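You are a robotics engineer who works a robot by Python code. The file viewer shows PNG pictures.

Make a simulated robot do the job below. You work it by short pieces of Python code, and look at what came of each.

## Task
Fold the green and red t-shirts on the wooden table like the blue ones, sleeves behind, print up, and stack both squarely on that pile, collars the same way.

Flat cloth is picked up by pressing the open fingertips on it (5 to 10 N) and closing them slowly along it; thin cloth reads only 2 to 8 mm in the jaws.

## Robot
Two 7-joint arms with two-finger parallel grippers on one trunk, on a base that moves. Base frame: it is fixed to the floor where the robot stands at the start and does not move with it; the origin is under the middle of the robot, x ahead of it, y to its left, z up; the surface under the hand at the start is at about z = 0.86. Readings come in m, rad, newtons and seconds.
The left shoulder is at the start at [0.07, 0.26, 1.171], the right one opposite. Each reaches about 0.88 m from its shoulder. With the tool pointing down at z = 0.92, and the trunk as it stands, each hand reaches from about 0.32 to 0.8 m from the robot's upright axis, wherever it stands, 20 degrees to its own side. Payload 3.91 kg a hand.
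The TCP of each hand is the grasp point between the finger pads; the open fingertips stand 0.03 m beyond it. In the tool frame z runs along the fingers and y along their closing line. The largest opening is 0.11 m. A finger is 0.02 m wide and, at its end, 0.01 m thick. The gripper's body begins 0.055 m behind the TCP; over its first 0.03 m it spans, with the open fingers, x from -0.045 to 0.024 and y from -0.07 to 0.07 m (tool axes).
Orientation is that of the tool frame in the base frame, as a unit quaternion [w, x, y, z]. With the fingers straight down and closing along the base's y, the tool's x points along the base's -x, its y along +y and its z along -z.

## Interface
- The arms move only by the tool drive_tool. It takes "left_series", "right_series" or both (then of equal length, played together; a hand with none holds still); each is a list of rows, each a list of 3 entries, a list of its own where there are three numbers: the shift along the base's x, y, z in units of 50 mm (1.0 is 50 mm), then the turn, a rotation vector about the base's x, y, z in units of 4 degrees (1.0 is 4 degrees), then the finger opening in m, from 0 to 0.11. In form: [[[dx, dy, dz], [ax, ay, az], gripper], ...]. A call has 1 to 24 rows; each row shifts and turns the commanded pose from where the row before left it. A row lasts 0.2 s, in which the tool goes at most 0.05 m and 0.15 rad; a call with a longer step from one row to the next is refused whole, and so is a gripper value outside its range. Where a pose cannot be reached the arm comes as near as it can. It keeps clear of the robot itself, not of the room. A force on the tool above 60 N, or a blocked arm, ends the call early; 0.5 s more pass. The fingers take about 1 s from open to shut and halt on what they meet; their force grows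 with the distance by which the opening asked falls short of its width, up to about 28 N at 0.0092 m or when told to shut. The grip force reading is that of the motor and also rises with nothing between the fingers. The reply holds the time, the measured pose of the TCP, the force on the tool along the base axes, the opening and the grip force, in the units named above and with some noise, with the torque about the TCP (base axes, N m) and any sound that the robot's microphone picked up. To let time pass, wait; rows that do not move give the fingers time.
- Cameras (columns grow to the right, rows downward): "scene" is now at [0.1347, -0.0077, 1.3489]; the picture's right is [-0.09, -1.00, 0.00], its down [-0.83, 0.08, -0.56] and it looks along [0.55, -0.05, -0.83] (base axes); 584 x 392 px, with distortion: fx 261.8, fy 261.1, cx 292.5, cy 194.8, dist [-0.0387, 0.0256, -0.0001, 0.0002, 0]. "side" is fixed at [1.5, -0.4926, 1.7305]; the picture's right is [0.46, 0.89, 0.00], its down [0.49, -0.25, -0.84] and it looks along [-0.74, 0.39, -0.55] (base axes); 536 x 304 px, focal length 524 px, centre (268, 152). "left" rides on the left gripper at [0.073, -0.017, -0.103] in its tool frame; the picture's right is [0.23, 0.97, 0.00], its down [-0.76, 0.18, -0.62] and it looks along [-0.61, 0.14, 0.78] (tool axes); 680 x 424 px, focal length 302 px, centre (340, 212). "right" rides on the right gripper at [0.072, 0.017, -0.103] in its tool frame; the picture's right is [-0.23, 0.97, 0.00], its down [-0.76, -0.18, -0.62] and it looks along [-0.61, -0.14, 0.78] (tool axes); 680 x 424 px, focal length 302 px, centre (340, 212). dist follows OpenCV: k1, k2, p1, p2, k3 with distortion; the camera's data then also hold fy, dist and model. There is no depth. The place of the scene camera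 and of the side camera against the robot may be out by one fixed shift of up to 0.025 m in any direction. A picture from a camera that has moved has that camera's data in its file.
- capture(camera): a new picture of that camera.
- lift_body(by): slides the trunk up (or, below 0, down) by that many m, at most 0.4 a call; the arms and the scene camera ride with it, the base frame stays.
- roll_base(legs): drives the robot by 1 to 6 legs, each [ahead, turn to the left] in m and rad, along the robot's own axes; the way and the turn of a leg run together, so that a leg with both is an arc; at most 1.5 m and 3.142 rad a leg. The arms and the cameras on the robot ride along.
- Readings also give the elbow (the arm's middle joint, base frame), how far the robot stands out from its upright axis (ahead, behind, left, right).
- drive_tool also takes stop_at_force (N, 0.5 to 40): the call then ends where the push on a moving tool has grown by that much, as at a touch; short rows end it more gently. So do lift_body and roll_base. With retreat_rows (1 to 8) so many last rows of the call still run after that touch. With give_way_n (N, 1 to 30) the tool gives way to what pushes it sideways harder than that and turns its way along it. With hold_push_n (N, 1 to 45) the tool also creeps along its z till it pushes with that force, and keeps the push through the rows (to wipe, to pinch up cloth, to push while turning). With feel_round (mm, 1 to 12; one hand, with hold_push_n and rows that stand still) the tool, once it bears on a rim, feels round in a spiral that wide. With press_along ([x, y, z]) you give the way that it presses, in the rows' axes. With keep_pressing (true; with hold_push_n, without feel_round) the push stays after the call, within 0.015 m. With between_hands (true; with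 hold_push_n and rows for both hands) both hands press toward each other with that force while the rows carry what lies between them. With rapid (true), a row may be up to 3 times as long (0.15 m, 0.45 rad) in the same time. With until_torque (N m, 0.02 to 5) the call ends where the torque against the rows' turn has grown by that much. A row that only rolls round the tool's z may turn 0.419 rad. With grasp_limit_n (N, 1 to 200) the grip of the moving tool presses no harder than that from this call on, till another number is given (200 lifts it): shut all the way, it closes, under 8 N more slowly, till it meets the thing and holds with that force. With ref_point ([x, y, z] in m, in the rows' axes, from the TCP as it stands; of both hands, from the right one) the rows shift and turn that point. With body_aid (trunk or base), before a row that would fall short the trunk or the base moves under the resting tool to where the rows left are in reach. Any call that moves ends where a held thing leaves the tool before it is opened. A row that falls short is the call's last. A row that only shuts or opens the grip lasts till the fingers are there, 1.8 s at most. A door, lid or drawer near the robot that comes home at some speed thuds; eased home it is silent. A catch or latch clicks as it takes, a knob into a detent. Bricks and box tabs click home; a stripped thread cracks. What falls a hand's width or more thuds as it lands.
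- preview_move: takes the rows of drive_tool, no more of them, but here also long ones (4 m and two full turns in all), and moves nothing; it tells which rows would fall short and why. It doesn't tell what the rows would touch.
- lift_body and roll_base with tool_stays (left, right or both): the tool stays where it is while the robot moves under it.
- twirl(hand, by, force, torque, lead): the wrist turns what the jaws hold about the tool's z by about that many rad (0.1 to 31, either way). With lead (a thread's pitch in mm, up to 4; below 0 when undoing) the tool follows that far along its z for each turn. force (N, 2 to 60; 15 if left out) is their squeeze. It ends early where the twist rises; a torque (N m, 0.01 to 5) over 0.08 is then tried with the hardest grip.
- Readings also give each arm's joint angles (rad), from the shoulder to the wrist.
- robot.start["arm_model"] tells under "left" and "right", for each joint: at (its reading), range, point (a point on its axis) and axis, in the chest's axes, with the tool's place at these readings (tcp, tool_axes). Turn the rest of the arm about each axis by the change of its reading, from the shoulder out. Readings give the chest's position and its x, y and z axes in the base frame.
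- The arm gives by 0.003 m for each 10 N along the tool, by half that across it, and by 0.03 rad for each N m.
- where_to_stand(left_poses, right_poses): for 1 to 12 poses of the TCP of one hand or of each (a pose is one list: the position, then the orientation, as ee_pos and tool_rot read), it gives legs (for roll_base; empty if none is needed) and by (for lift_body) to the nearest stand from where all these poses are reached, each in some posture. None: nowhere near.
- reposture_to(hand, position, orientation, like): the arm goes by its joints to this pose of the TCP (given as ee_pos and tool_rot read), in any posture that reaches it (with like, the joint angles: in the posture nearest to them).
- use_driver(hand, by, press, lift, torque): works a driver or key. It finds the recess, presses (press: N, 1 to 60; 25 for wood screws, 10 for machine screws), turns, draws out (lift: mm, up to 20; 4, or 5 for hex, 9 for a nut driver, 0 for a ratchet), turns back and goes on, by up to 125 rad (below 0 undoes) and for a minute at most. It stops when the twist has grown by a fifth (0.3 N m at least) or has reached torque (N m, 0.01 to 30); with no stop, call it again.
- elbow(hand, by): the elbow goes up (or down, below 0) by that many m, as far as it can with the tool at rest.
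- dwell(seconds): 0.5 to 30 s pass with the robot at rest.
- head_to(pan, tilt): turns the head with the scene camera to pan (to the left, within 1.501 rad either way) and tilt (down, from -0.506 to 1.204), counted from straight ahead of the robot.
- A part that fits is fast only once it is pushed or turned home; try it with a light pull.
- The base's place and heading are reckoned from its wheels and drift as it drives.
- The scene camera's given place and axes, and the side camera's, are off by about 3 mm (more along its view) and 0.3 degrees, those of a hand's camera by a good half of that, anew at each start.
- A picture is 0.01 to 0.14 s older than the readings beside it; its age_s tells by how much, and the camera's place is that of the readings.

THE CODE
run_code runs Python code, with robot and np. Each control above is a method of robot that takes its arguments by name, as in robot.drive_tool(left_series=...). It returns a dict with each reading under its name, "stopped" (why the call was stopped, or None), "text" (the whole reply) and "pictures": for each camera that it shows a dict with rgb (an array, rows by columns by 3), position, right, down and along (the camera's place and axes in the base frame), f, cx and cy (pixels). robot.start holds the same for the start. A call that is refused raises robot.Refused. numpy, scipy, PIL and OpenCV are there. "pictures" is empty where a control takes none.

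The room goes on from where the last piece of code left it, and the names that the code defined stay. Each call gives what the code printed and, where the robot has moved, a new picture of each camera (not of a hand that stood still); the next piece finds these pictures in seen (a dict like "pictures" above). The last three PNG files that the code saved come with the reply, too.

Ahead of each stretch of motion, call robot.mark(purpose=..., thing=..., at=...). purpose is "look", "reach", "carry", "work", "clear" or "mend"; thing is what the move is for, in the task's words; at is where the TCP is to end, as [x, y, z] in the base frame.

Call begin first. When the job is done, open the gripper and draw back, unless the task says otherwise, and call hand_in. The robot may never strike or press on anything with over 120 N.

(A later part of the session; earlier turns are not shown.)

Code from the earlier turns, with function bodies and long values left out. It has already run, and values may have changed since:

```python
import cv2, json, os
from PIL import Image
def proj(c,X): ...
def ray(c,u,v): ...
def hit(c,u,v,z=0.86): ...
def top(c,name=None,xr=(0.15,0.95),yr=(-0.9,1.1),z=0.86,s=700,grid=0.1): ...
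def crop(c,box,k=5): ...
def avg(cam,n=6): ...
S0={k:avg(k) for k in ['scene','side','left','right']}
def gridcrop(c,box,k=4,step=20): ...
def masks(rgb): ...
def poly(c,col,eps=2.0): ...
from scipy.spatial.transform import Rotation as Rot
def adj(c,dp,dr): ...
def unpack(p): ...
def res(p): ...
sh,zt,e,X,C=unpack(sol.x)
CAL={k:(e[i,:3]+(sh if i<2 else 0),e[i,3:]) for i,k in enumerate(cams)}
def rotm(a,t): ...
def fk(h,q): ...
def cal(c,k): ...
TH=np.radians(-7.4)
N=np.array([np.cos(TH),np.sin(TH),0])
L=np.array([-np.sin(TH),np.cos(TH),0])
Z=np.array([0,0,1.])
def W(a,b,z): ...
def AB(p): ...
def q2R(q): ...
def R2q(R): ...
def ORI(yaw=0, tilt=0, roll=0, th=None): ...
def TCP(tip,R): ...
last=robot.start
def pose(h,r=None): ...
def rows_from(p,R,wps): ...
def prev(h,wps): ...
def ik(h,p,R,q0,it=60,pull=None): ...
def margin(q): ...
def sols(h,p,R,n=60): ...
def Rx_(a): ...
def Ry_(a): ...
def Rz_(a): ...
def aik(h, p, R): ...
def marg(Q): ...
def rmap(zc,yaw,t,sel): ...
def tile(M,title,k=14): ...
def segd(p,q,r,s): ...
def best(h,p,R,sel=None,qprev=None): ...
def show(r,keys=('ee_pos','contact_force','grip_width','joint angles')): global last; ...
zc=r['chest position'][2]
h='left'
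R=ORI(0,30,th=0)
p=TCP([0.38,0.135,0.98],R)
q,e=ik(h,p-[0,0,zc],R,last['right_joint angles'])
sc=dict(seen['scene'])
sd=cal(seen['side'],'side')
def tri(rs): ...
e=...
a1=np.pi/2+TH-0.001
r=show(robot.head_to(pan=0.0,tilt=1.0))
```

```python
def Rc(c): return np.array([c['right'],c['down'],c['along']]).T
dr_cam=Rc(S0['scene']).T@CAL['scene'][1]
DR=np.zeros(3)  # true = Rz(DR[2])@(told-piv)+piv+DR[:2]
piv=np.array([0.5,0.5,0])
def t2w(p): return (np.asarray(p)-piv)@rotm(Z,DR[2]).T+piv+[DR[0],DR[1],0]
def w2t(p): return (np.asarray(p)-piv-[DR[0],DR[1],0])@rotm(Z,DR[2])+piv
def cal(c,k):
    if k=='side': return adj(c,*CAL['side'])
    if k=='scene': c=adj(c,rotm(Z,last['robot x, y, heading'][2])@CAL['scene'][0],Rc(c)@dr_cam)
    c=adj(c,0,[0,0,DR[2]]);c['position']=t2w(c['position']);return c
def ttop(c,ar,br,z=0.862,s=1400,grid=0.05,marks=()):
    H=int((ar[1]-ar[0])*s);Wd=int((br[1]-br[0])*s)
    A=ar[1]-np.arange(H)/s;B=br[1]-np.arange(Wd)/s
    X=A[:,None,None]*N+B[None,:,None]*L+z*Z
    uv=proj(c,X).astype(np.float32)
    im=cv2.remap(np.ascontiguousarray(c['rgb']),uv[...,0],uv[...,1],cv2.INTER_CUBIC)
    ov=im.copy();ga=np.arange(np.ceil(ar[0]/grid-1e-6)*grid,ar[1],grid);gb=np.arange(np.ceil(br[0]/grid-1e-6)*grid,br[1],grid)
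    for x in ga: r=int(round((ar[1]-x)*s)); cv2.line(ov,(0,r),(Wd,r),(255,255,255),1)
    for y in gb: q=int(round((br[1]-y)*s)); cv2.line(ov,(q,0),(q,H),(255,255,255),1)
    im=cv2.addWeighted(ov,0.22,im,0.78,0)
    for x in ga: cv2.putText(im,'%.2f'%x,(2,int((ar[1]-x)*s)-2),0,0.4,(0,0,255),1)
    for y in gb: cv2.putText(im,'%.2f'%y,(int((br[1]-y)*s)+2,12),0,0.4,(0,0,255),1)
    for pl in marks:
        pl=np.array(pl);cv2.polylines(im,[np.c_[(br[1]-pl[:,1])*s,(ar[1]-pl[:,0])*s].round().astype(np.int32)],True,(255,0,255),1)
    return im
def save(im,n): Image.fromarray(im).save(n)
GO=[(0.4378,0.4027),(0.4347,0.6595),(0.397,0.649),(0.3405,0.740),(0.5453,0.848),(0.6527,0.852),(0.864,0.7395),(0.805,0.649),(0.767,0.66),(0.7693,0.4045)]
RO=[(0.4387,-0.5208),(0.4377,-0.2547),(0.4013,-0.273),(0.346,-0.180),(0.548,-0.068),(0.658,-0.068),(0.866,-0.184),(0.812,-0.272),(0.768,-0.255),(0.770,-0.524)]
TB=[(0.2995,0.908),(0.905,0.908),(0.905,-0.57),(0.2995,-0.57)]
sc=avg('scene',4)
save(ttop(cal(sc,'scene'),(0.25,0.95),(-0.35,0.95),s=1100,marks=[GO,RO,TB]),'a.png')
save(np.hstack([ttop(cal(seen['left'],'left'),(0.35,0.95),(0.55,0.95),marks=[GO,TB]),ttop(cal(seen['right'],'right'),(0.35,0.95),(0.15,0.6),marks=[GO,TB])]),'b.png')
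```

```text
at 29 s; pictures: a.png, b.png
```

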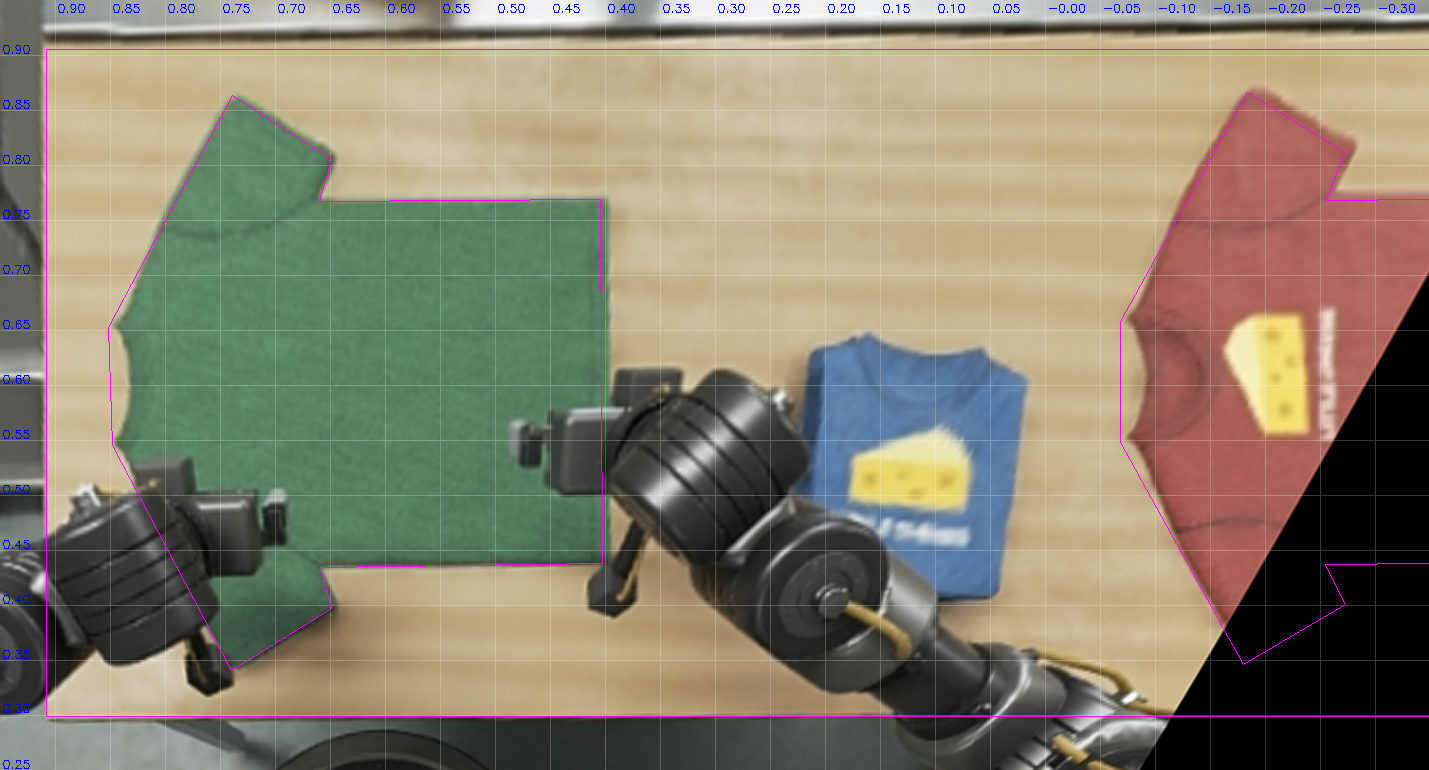

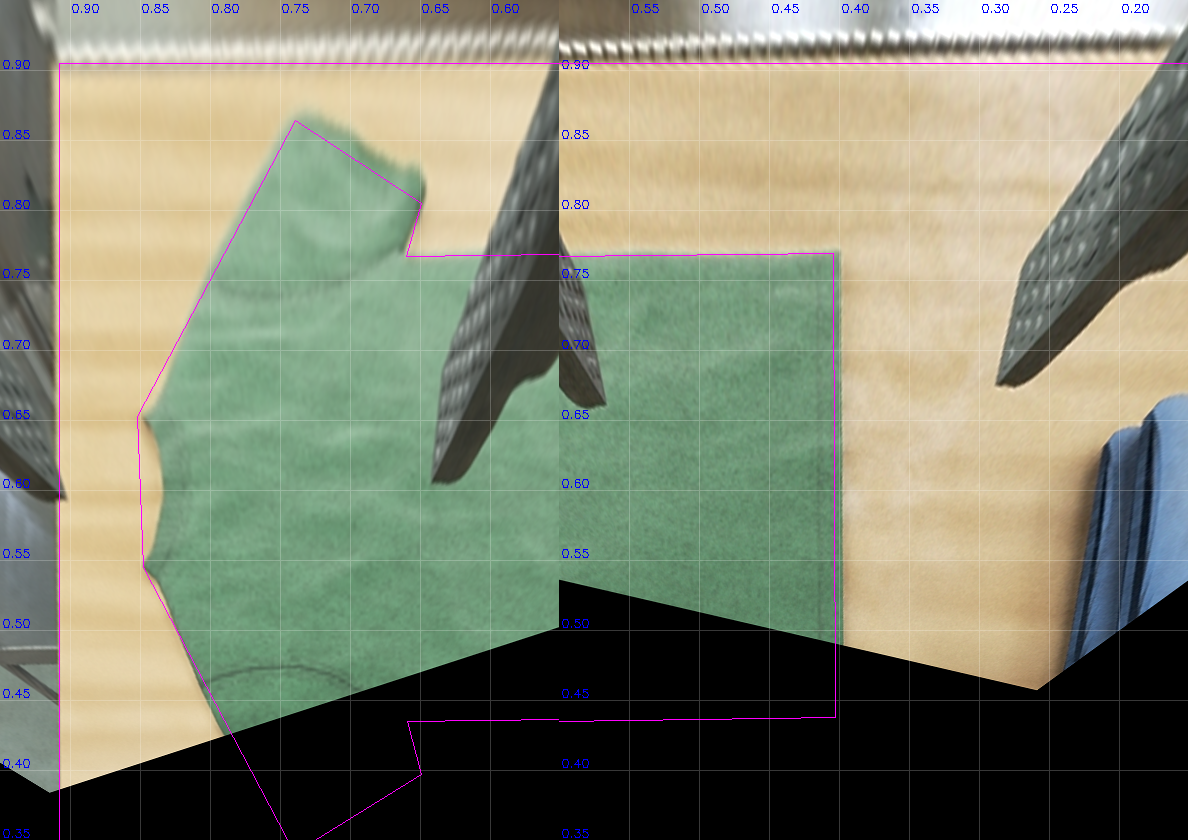

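```python
from scipy.interpolate import PchipInterpolator
from scipy.spatial.transform import Slerp
def tipof(h,r=None):
    p,R=pose(h,r);return p+0.03*R[:,2],R
GR={'left':0.11,'right':0.11}
def plan(paths,v=0.03,w=0.11,n=None,ease=True):
    # paths: {hand:[(tip,R,grip),...]} same number of waypoints; returns {hand:[(tcp,R,g)]}
    full={h:[(*tipof(h),GR[h])]+list(p) for h,p in paths.items()}
    m=len(next(iter(full.values())))
    seg=np.zeros(m-1)
    for h,p in full.items():
        for i in range(m-1):
            seg[i]=max(seg[i],np.linalg.norm(p[i+1][0]-p[i][0])/v,Rot.from_matrix(p[i+1][1]@p[i][1].T).magnitude()/w,abs(p[i+1][2]-p[i][2])/0.02,0.2)
    T=np.r_[0,np.cumsum(seg)]
    n=n or max(2,int(np.ceil(T[-1]*(1.15 if ease else 1))))
    u=np.arange(1,n+1)/n
    if ease: u=0.65*u+0.35*(0.5-0.5*np.cos(np.pi*u))
    t=np.clip(u*T[-1],0,T[-1]);out={}
    for h,p in full.items():
        P_=PchipInterpolator(T,np.array([x[0] for x in p]))(t);Rs=Slerp(T,Rot.from_matrix([x[1] for x in p]))(t).as_matrix();g=np.interp(t,T,[x[2] for x in p])
        out[h]=[(TCP(a,b),b,c) for a,b,c in zip(P_,Rs,g)]
    return out
def series(pl): return {h+'_series':rows_from(*pose(h),w_) for h,w_ in pl.items()}
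def pv(pl):
    s=series(pl);n=len(next(iter(s.values())))
    if n>24:
        idx=np.linspace(0,n-1,24).round().astype(int);s=series({h:[w_[i] for i in idx] for h,w_ in pl.items()})
    try: return robot.preview_move(**s)['text']
    except robot.Refused as ex: return 'REF '+str(ex)
def run(pl,**kw):
    s=series(pl);n=len(next(iter(s.values())));k=int(np.ceil(n/24));cuts=np.linspace(0,n,k+1).round().astype(int)
    for i in range(k):
        r=robot.drive_tool(**{a:b[cuts[i]:cuts[i+1]] for a,b in s.items()},**kw)
        for h in pl: GR[h]=pl[h][cuts[i+1]-1][2]
        globals()['last']=r
        if r['stopped']: break
    st(r);return r
def st(r):
    globals()['last']=r
    print('stopped',r['stopped'],'t',r['clock'],'zc',r['chest position'][2])
    for h in ['left','right']:
        t,R=tipof(h,r);print(' ',h,'tip ab',AB(t).round(4),'z %.4f'%t[2],'F',r[h+'_contact_force'],'w',r[h+'_grip_width'],r[h+'_gripper_force'],'q',np.round(r[h+'_joint angles'],2).tolist())
    extra=[l for l in r['text'].split('\n') if ':' not in l or not l.split(':')[0] in r]
    if extra: print('  |',' / '.join(extra))
    return r
def mark(purpose,thing,pl):
    h=list(pl)[0];robot.mark(purpose=purpose,thing=thing,at=[float(x) for x in pl[h][-1][0]])
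Rt=ORI(0,25)
pl=plan({'left':[(W(0.385,0.728,0.92),Rt,0.036),(W(0.381,0.728,0.878),Rt,0.036)],'right':[(W(0.458,0.432,0.92),Rt,0.036),(W(0.456,0.432,0.878),Rt,0.036)]})
print(len(pl['left']),pv(pl))
# whole fold
def arc(a0,a1,b0,b1,hmax,t0,t1,z0=0.866,z1=0.878,k=6,g=0.0,yaw=0):
    out=[]
    for i in range(1,k+1):
        f=i/k;c=0.5-0.5*np.cos(np.pi*f)
        out.append((W(a0+(a1-a0)*c,b0+(b1-b0)*f,z0+(z1-z0)*f+hmax*np.sin(np.pi*f)),ORI(yaw,t0+(t1-t0)*c),g))
    return out
pl2=plan({'left':[(W(0.381,0.728,0.866),Rt,0.036)]+arc(0.381,0.65,0.728,0.728,0.10,25,0),'right':[(W(0.456,0.432,0.866),Rt,0.036)]+arc(0.456,0.58,0.432,0.432,0.045,25,-5)})
print(pv(pl2))
```

```text
6 every row is in reach
every row is in reach
at 29 s; pictures: scene, side
```

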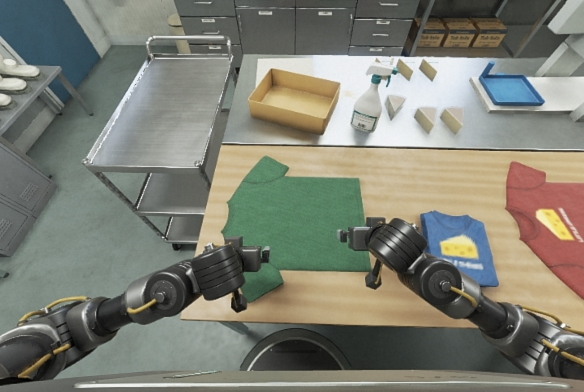

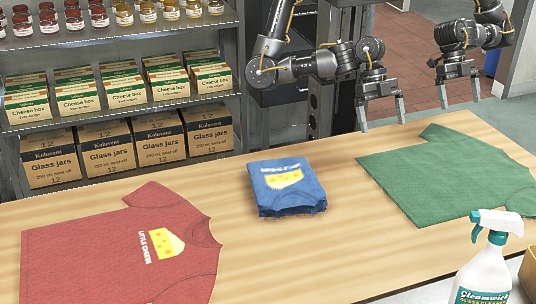

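```python
mark('reach','green t-shirt, near sleeve and hem corner',pl)
r=run(pl)
```

```text
stopped None t 30.9 zc 1.4205
  left tip ab [0.3818 0.7277] z 0.8779 F [1.0, 0.0, -1.1] w 0.0359 0.0 q [0.39, 0.55, -1.46, 2.1, -0.32, -1.53, 1.75]
  right tip ab [0.4571 0.4315] z 0.8778 F [0.4, 0.2, 0.0] w 0.0361 0.0 q [0.1, 0.55, -1.02, 2.05, 0.17, -1.42, 0.97]
at 31 s; pictures: scene, right, left, side
```

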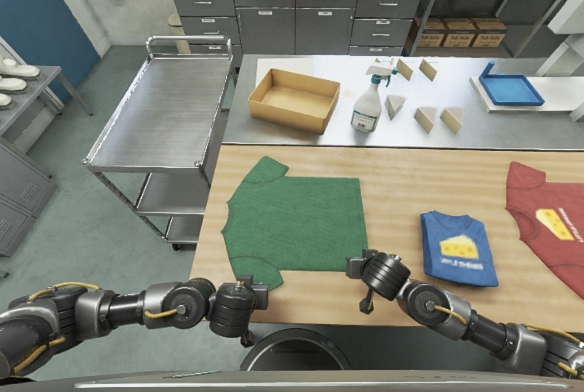

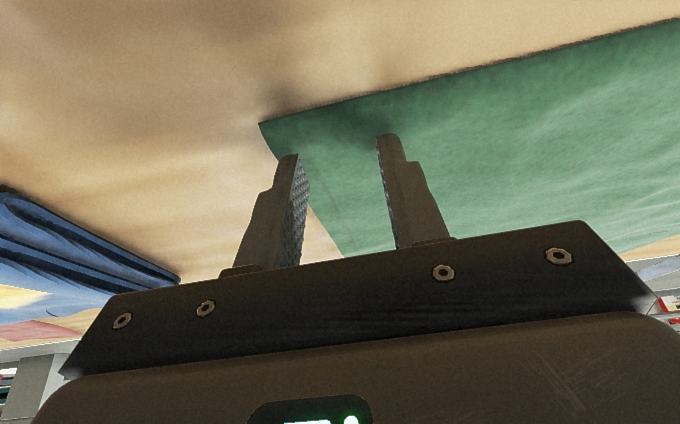

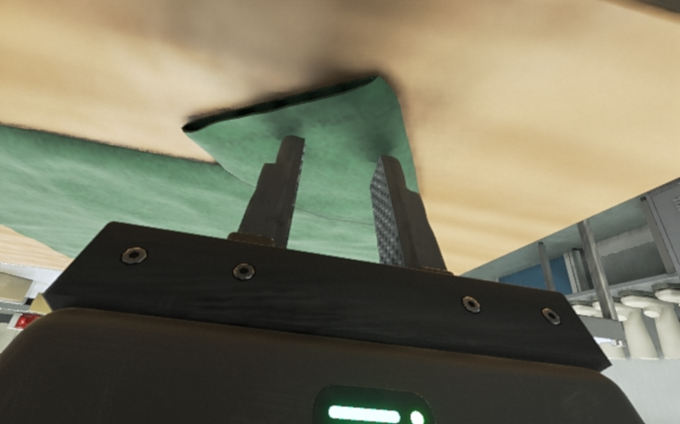

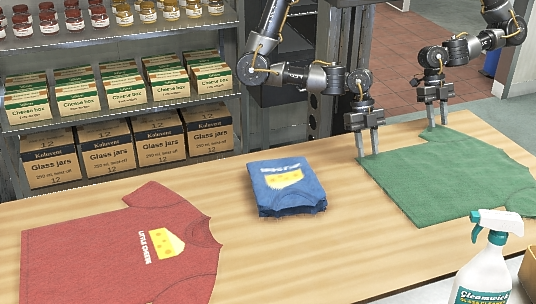

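```python
def pinch(hands,F=7,nstill=6,step=0.005,**kw):
    g0=max(GR[h] for h in hands);k=int(np.ceil(g0/step))
    s={h+'_series':[[[0,0,0],[0,0,0],GR[h]]]*nstill+[[[0,0,0],[0,0,0],max(0.0,GR[h]*(1-(i+1)/k))] for i in range(k)]+[[[0,0,0],[0,0,0],0.0]]*2 for h in hands}
    r=robot.drive_tool(**s,hold_push_n=F,press_along=[0,0,-1],**kw)
    for h in hands: GR[h]=0.0
    return st(r)
robot.mark(purpose='reach',thing='green t-shirt, near sleeve and hem corner',at=TCP(W(0.381,0.728,0.866),Rt).tolist())
r=pinch(['left','right'])
```

```text
stopped None t 40.7 zc 1.4205
  left tip ab [0.3819 0.7271] z 0.8662 F [1.9, -0.8, 6.8] w 0.0044 3.5 q [0.44, 0.54, -1.53, 2.06, -0.32, -1.49, 1.83]
  right tip ab [0.4573 0.4322] z 0.8662 F [0.1, -0.2, 7.0] w 0.0062 3.2 q [0.09, 0.54, -1.0, 2.01, 0.16, -1.39, 0.97]
at 41 s; pictures: scene, right, left, side
```

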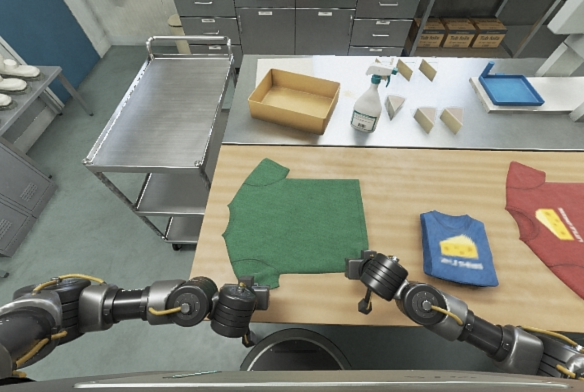

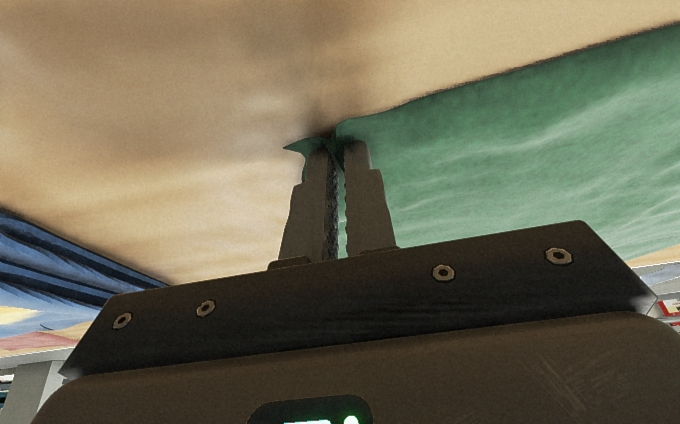

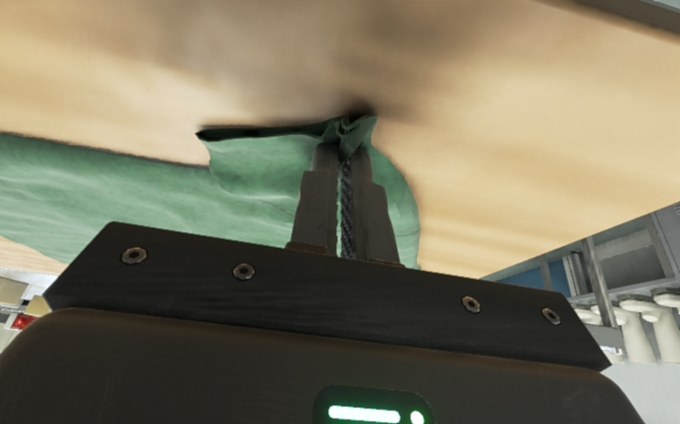

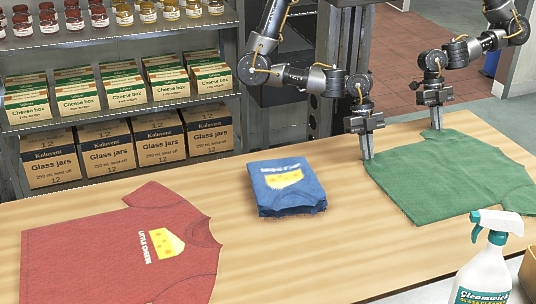

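```python
def views(ar,br,z=0.862,s=1300,marks=(),cams=('scene','side'),name='a.png',n=4):
    ims=[ttop(cal(avg(k,n),k),ar,br,z=z,s=s,marks=marks) for k in cams]
    save(np.hstack(ims),name)
views((0.3,0.9),(0.35,0.9),marks=[GO])
```

```text
at 41 s; pictures: a.png
```

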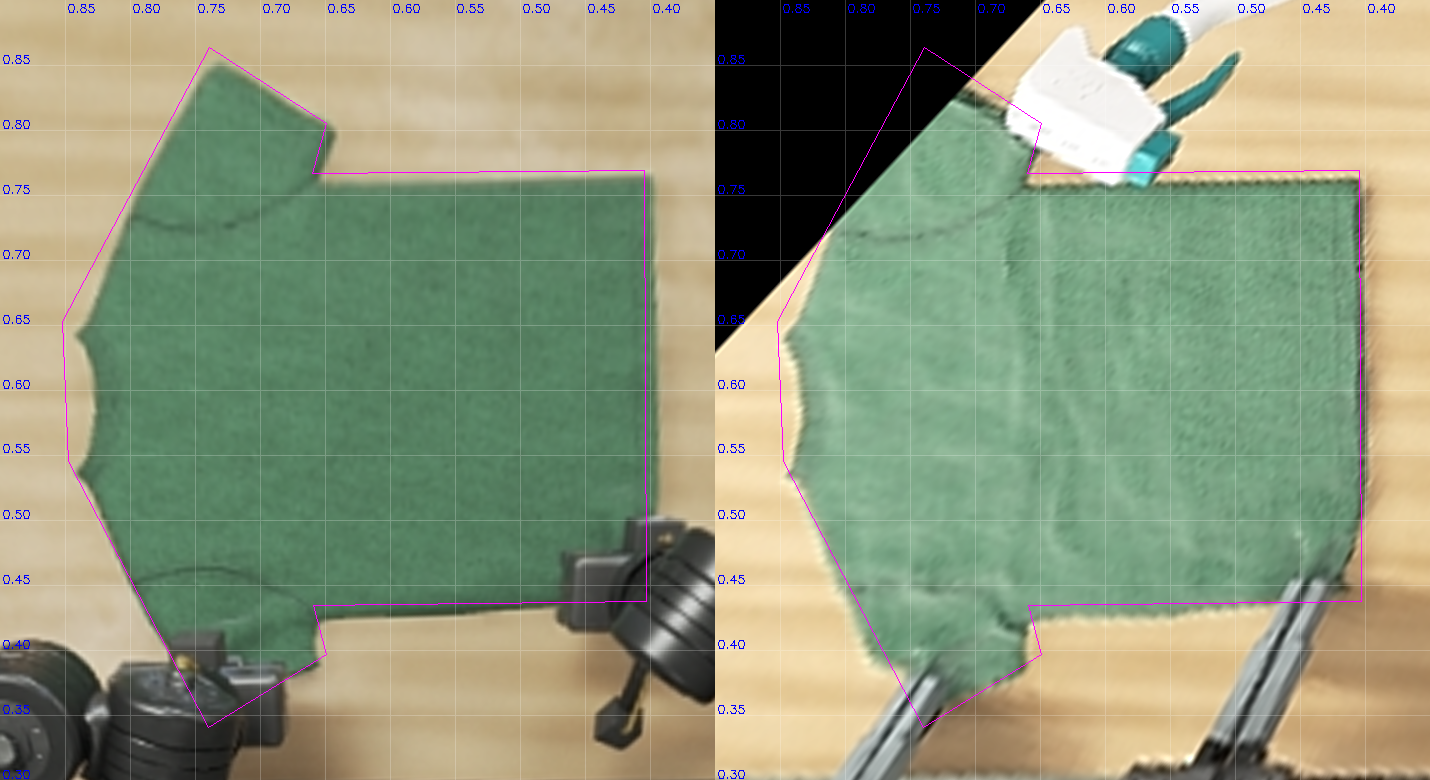

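```python
pl=plan({'left':[(W(0.395,0.728,0.905),ORI(0,25),0),(W(0.44,0.728,0.955),ORI(0,22),0),(W(0.51,0.728,0.975),ORI(0,16),0),(W(0.56,0.728,0.962),ORI(0,10),0)],
         'right':[(W(0.462,0.428,0.885),ORI(0,24),0),(W(0.483,0.425,0.908),ORI(0,20),0),(W(0.515,0.424,0.917),ORI(0,12),0),(W(0.538,0.424,0.911),ORI(0,6),0)]},v=0.02)
print(pv(pl))
mark('work','green t-shirt, fold near side',pl)
r=run(pl)
views((0.3,0.9),(0.35,0.9),marks=[GO])
```

```text
every row is in reach
stopped None t 44.0 zc 1.4205
  left tip ab [0.5601 0.7276] z 0.9580 F [-0.1, -1.4, -0.5] w 0.0031 28.0 q [0.27, -0.02, -0.45, 1.79, 0.11, -1.88, 0.3]
  right tip ab [0.538  0.4241] z 0.9085 F [0.5, 1.7, 0.0] w 0.0033 28.3 q [0.12, 0.02, -0.24, 1.81, 0.06, -1.83, 0.23]
at 44 s; pictures: scene, right, left, side, a.png
```

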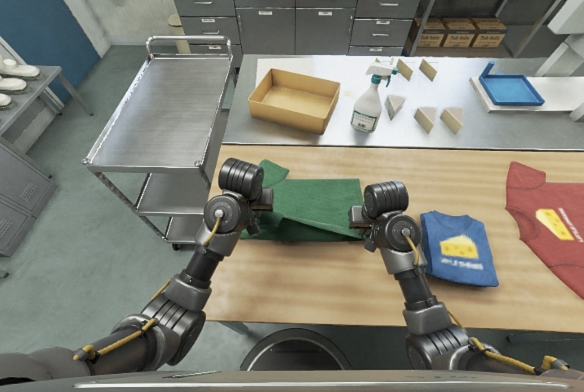

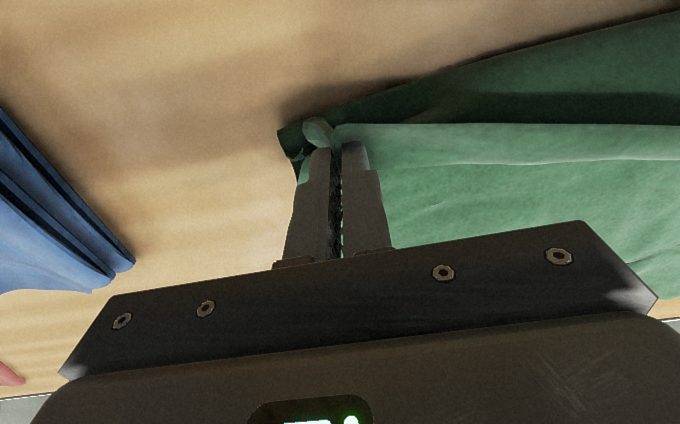

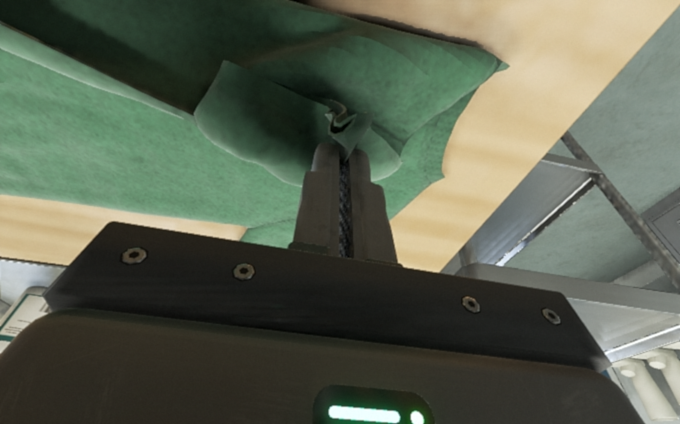

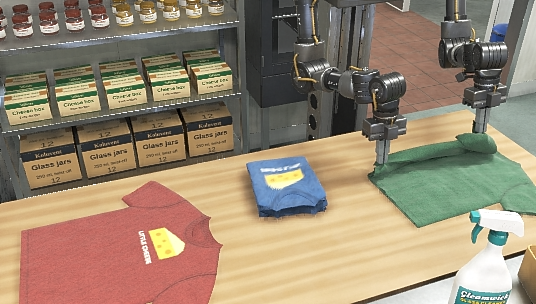

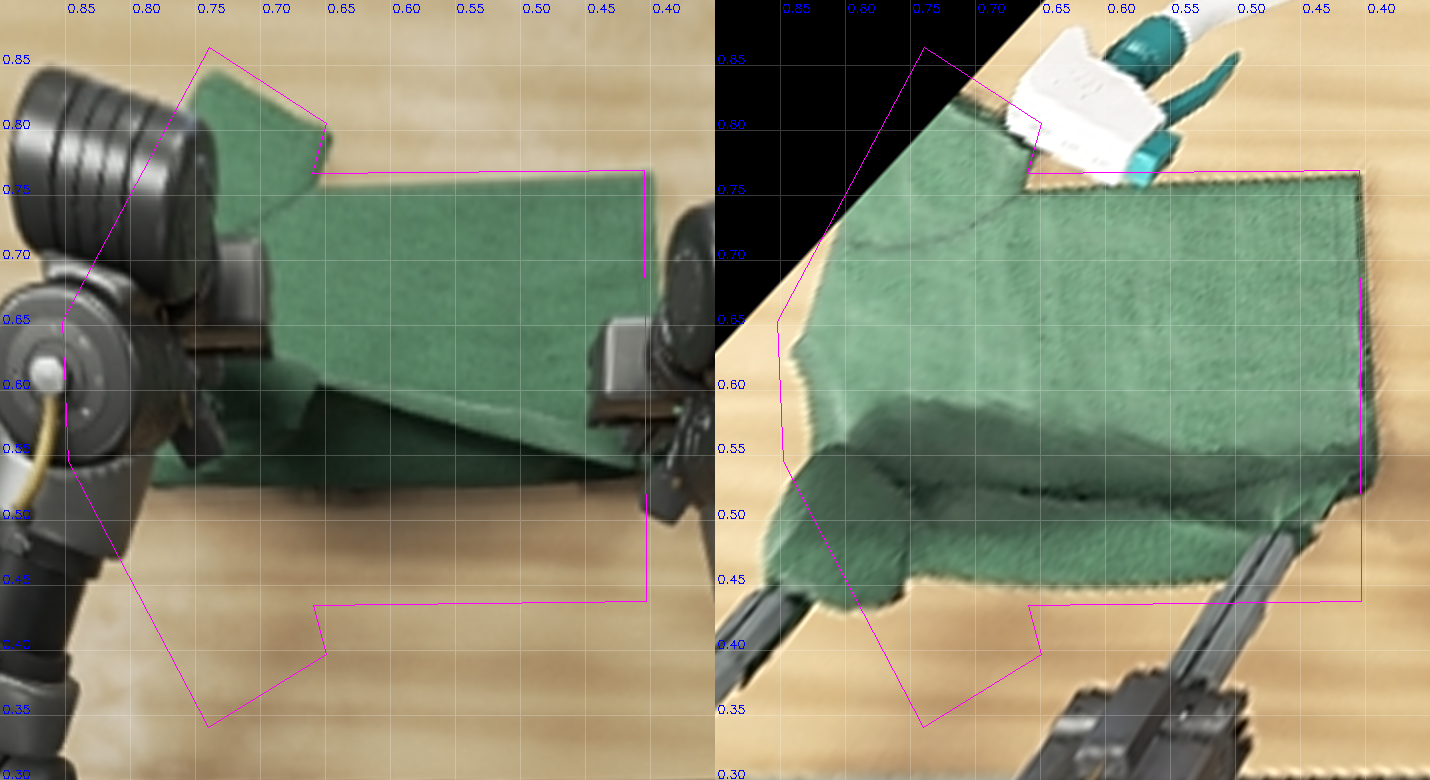

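```python
crop(avg('side'),(345,100,536,240),6).save('a.png')
for t in [-5,-10,-15,-20,-25]:
    pl=plan({'left':[(W(0.59,0.728,0.93),ORI(0,t/2),0),(W(0.615,0.728,0.885),ORI(0,t),0)],'right':[(W(0.553,0.426,0.90),ORI(0,t/2),0),(W(0.562,0.428,0.88),ORI(0,t),0)]},v=0.02)
    print(t,pv(pl))
```

```text
-5 every row is in reach
-10 every row is in reach
-15 left hand would fall short: row 3 (row 3: the arm would meet the robot's body; short by 0.013 m and 0.07 rad; another posture of the arm reaches the last pose; with body_aid the robot looks for a place from which the rows are in reach)
right hand would fall short: row 3, 4, 5 (row 3: the arm would meet the robot's body; short by 0.003 m and 0.035 rad; another posture of the arm reaches the last pose; with body_aid the robot looks for a place from which the rows are in reach)
-20 left hand would fall short: row 3, 4, 5 (row 3: the arm would meet the robot's body; short by 0.014 m and 0.087 rad; another posture of the arm reaches the last pose; with body_aid the robot looks for a place from which the rows are in reach)
right hand would fall short: row 3, 4, 5, 6, 7 (row 3: the arm would meet the robot's body; short by 0.004 m and 0.035 rad; another posture of the arm reaches the last pose; with body_aid the robot looks for a place from which the rows are in reach)
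-25 left hand would fall short: row 3, 4, 5, 6, 7 (row 3: the arm would meet the robot's body; short by 0.011 m and 0.087 rad; another posture of the arm reaches the last pose; with body_aid the robot looks for a place from which the rows are in reach)
right hand would fall short: row 4, 5, 6, 7, 8 (row 4: the arm would meet the robot's body; short by 0.007 m and 0.087 rad; another posture of the arm reaches the last pose; with body_aid the robot looks for a place from which the rows are in reach)
at 44 s; pictures: scene, side, a.png
```

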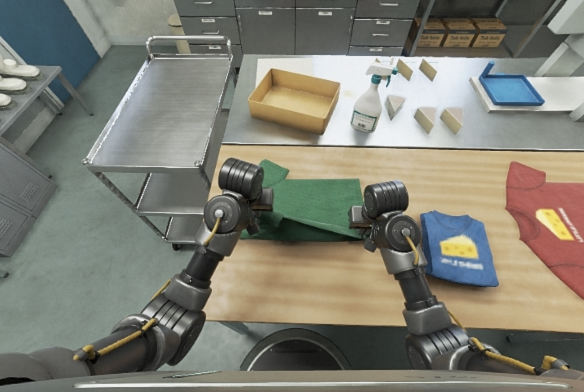

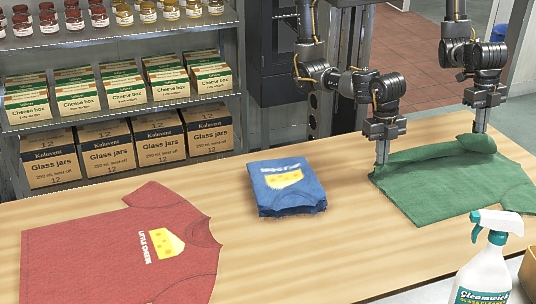

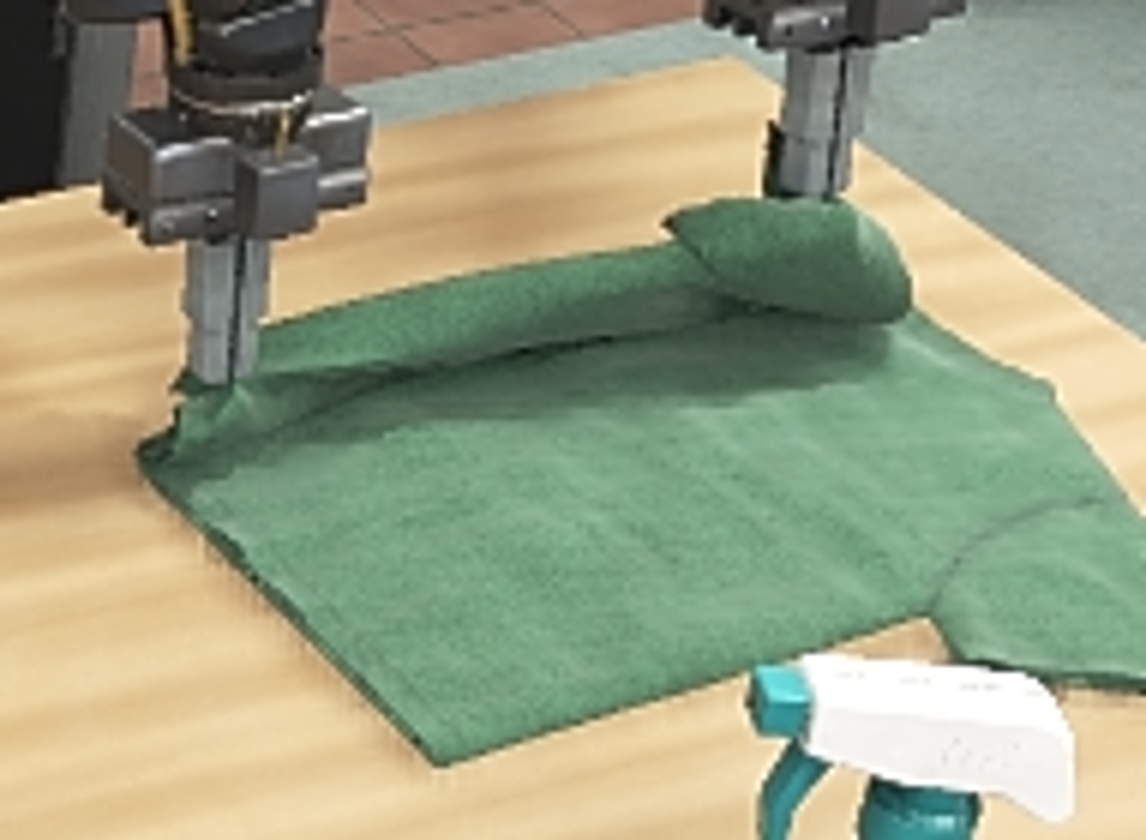

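```python
pl=plan({'left':[(W(0.588,0.728,0.93),ORI(0,0),0),(W(0.602,0.728,0.890),ORI(0,-10),0)],'right':[(W(0.549,0.426,0.899),ORI(0,-2),0),(W(0.555,0.428,0.885),ORI(0,-10),0)]},v=0.015)
print(pv(pl))
mark('work','green t-shirt, fold near side',pl)
r=run(pl)
views((0.3,0.9),(0.35,0.9),marks=[GO])
crop(avg('side'),(345,100,536,240),6).save('b.png')
```

```text
every row is in reach
stopped None t 47.3 zc 1.4201
  left tip ab [0.6008 0.7292] z 0.8899 F [-0.8, -1.0, 0.9] w 0.0031 27.6 q [0.49, -0.16, -0.21, 1.16, -0.01, -1.84, 0.23]
  right tip ab [0.5537 0.4276] z 0.8850 F [0.3, 1.2, 0.2] w 0.0033 27.8 q [0.3, -0.15, 0.09, 1.46, -0.46, -1.96, 0.47]
at 48 s; pictures: scene, right, left, side, a.png, b.png
```

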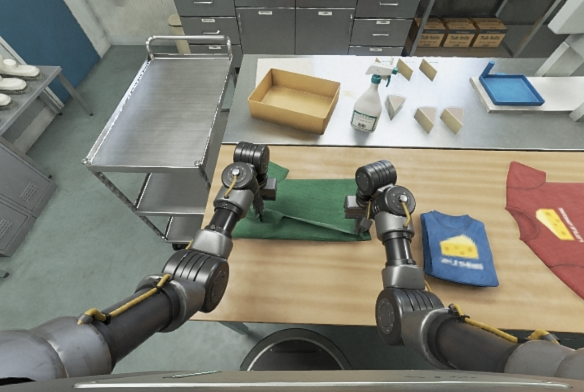

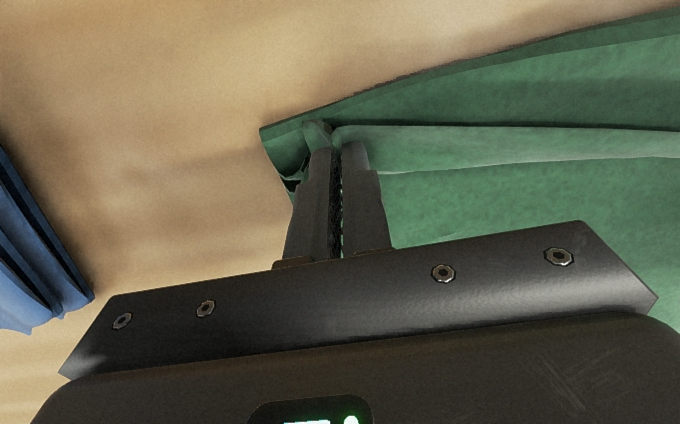

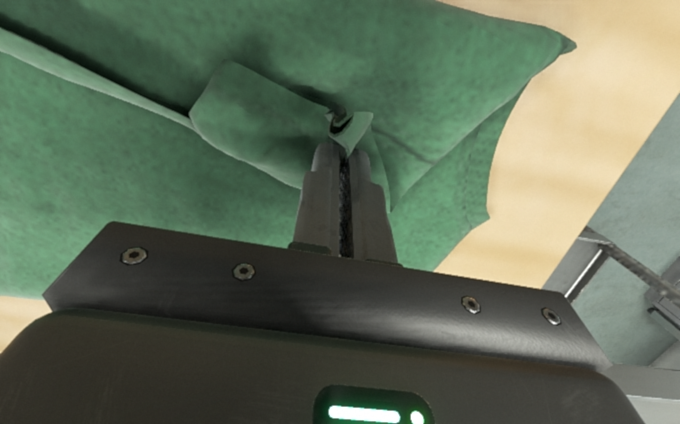

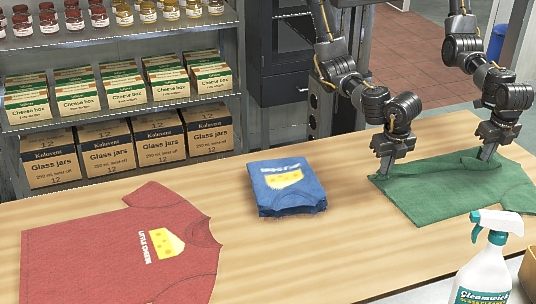

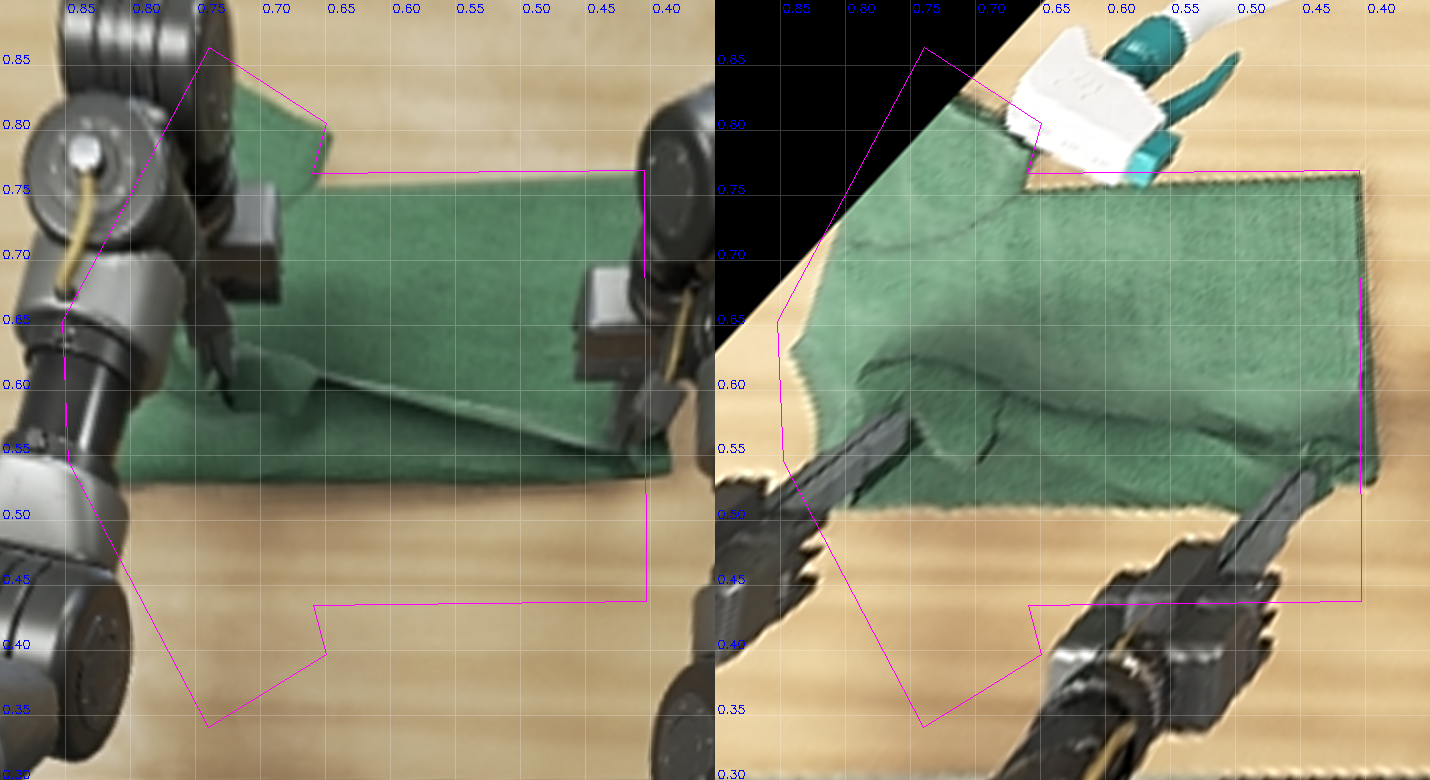

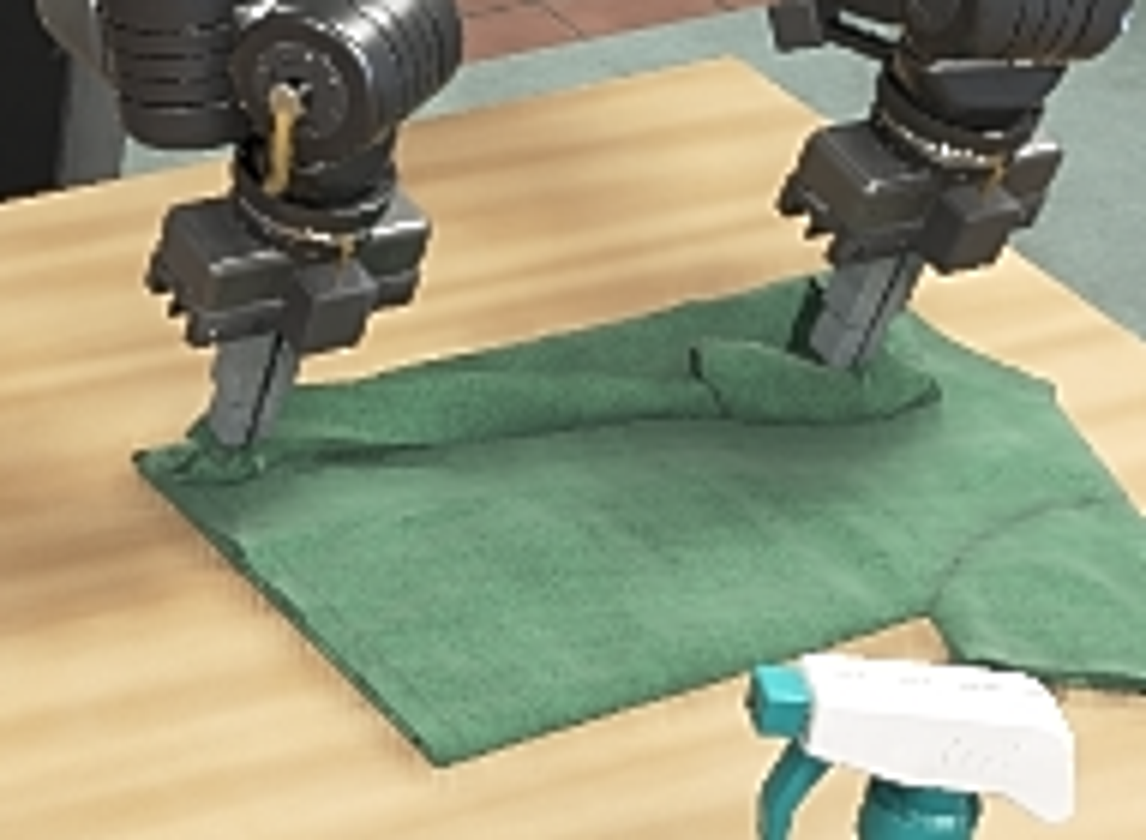

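```python
pl=plan({'left':[(W(0.575,0.728,0.935),ORI(0,3),0),(W(0.51,0.728,0.952),ORI(0,10),0),(W(0.445,0.728,0.928),ORI(0,14),0),(W(0.45,0.728,0.915),ORI(0,12),0),(W(0.50,0.728,0.915),ORI(0,6),0),(W(0.535,0.728,0.91),ORI(0,0),0)],
         'right':[(W(0.54,0.426,0.903),ORI(0,0),0),(W(0.51,0.426,0.908),ORI(0,6),0),(W(0.472,0.426,0.892),ORI(0,10),0),(W(0.475,0.426,0.885),ORI(0,8),0),(W(0.50,0.426,0.886),ORI(0,3),0),(W(0.515,0.426,0.886),ORI(0,0),0)]},v=0.022)
print(pv(pl))
mark('mend','green t-shirt, near fold too far in',pl)
r=run(pl)
views((0.3,0.9),(0.35,0.9),marks=[GO])
crop(avg('side'),(345,100,536,240),6).save('b.png')
```

```text
every row is in reach
stopped None t 51.2 zc 1.4202
  left tip ab [0.536  0.7277] z 0.9100 F [-0.3, -0.8, -0.1] w 0.0031 28.4 q [0.23, -0.09, -0.32, 1.65, -0.05, -1.89, 0.34]
  right tip ab [0.515  0.4264] z 0.8856 F [0.3, 1.1, -0.1] w 0.0033 27.7 q [0.11, -0.14, 0.04, 1.74, -0.5, -1.88, 0.49]
at 51 s; pictures: scene, right, left, side, a.png, b.png
```

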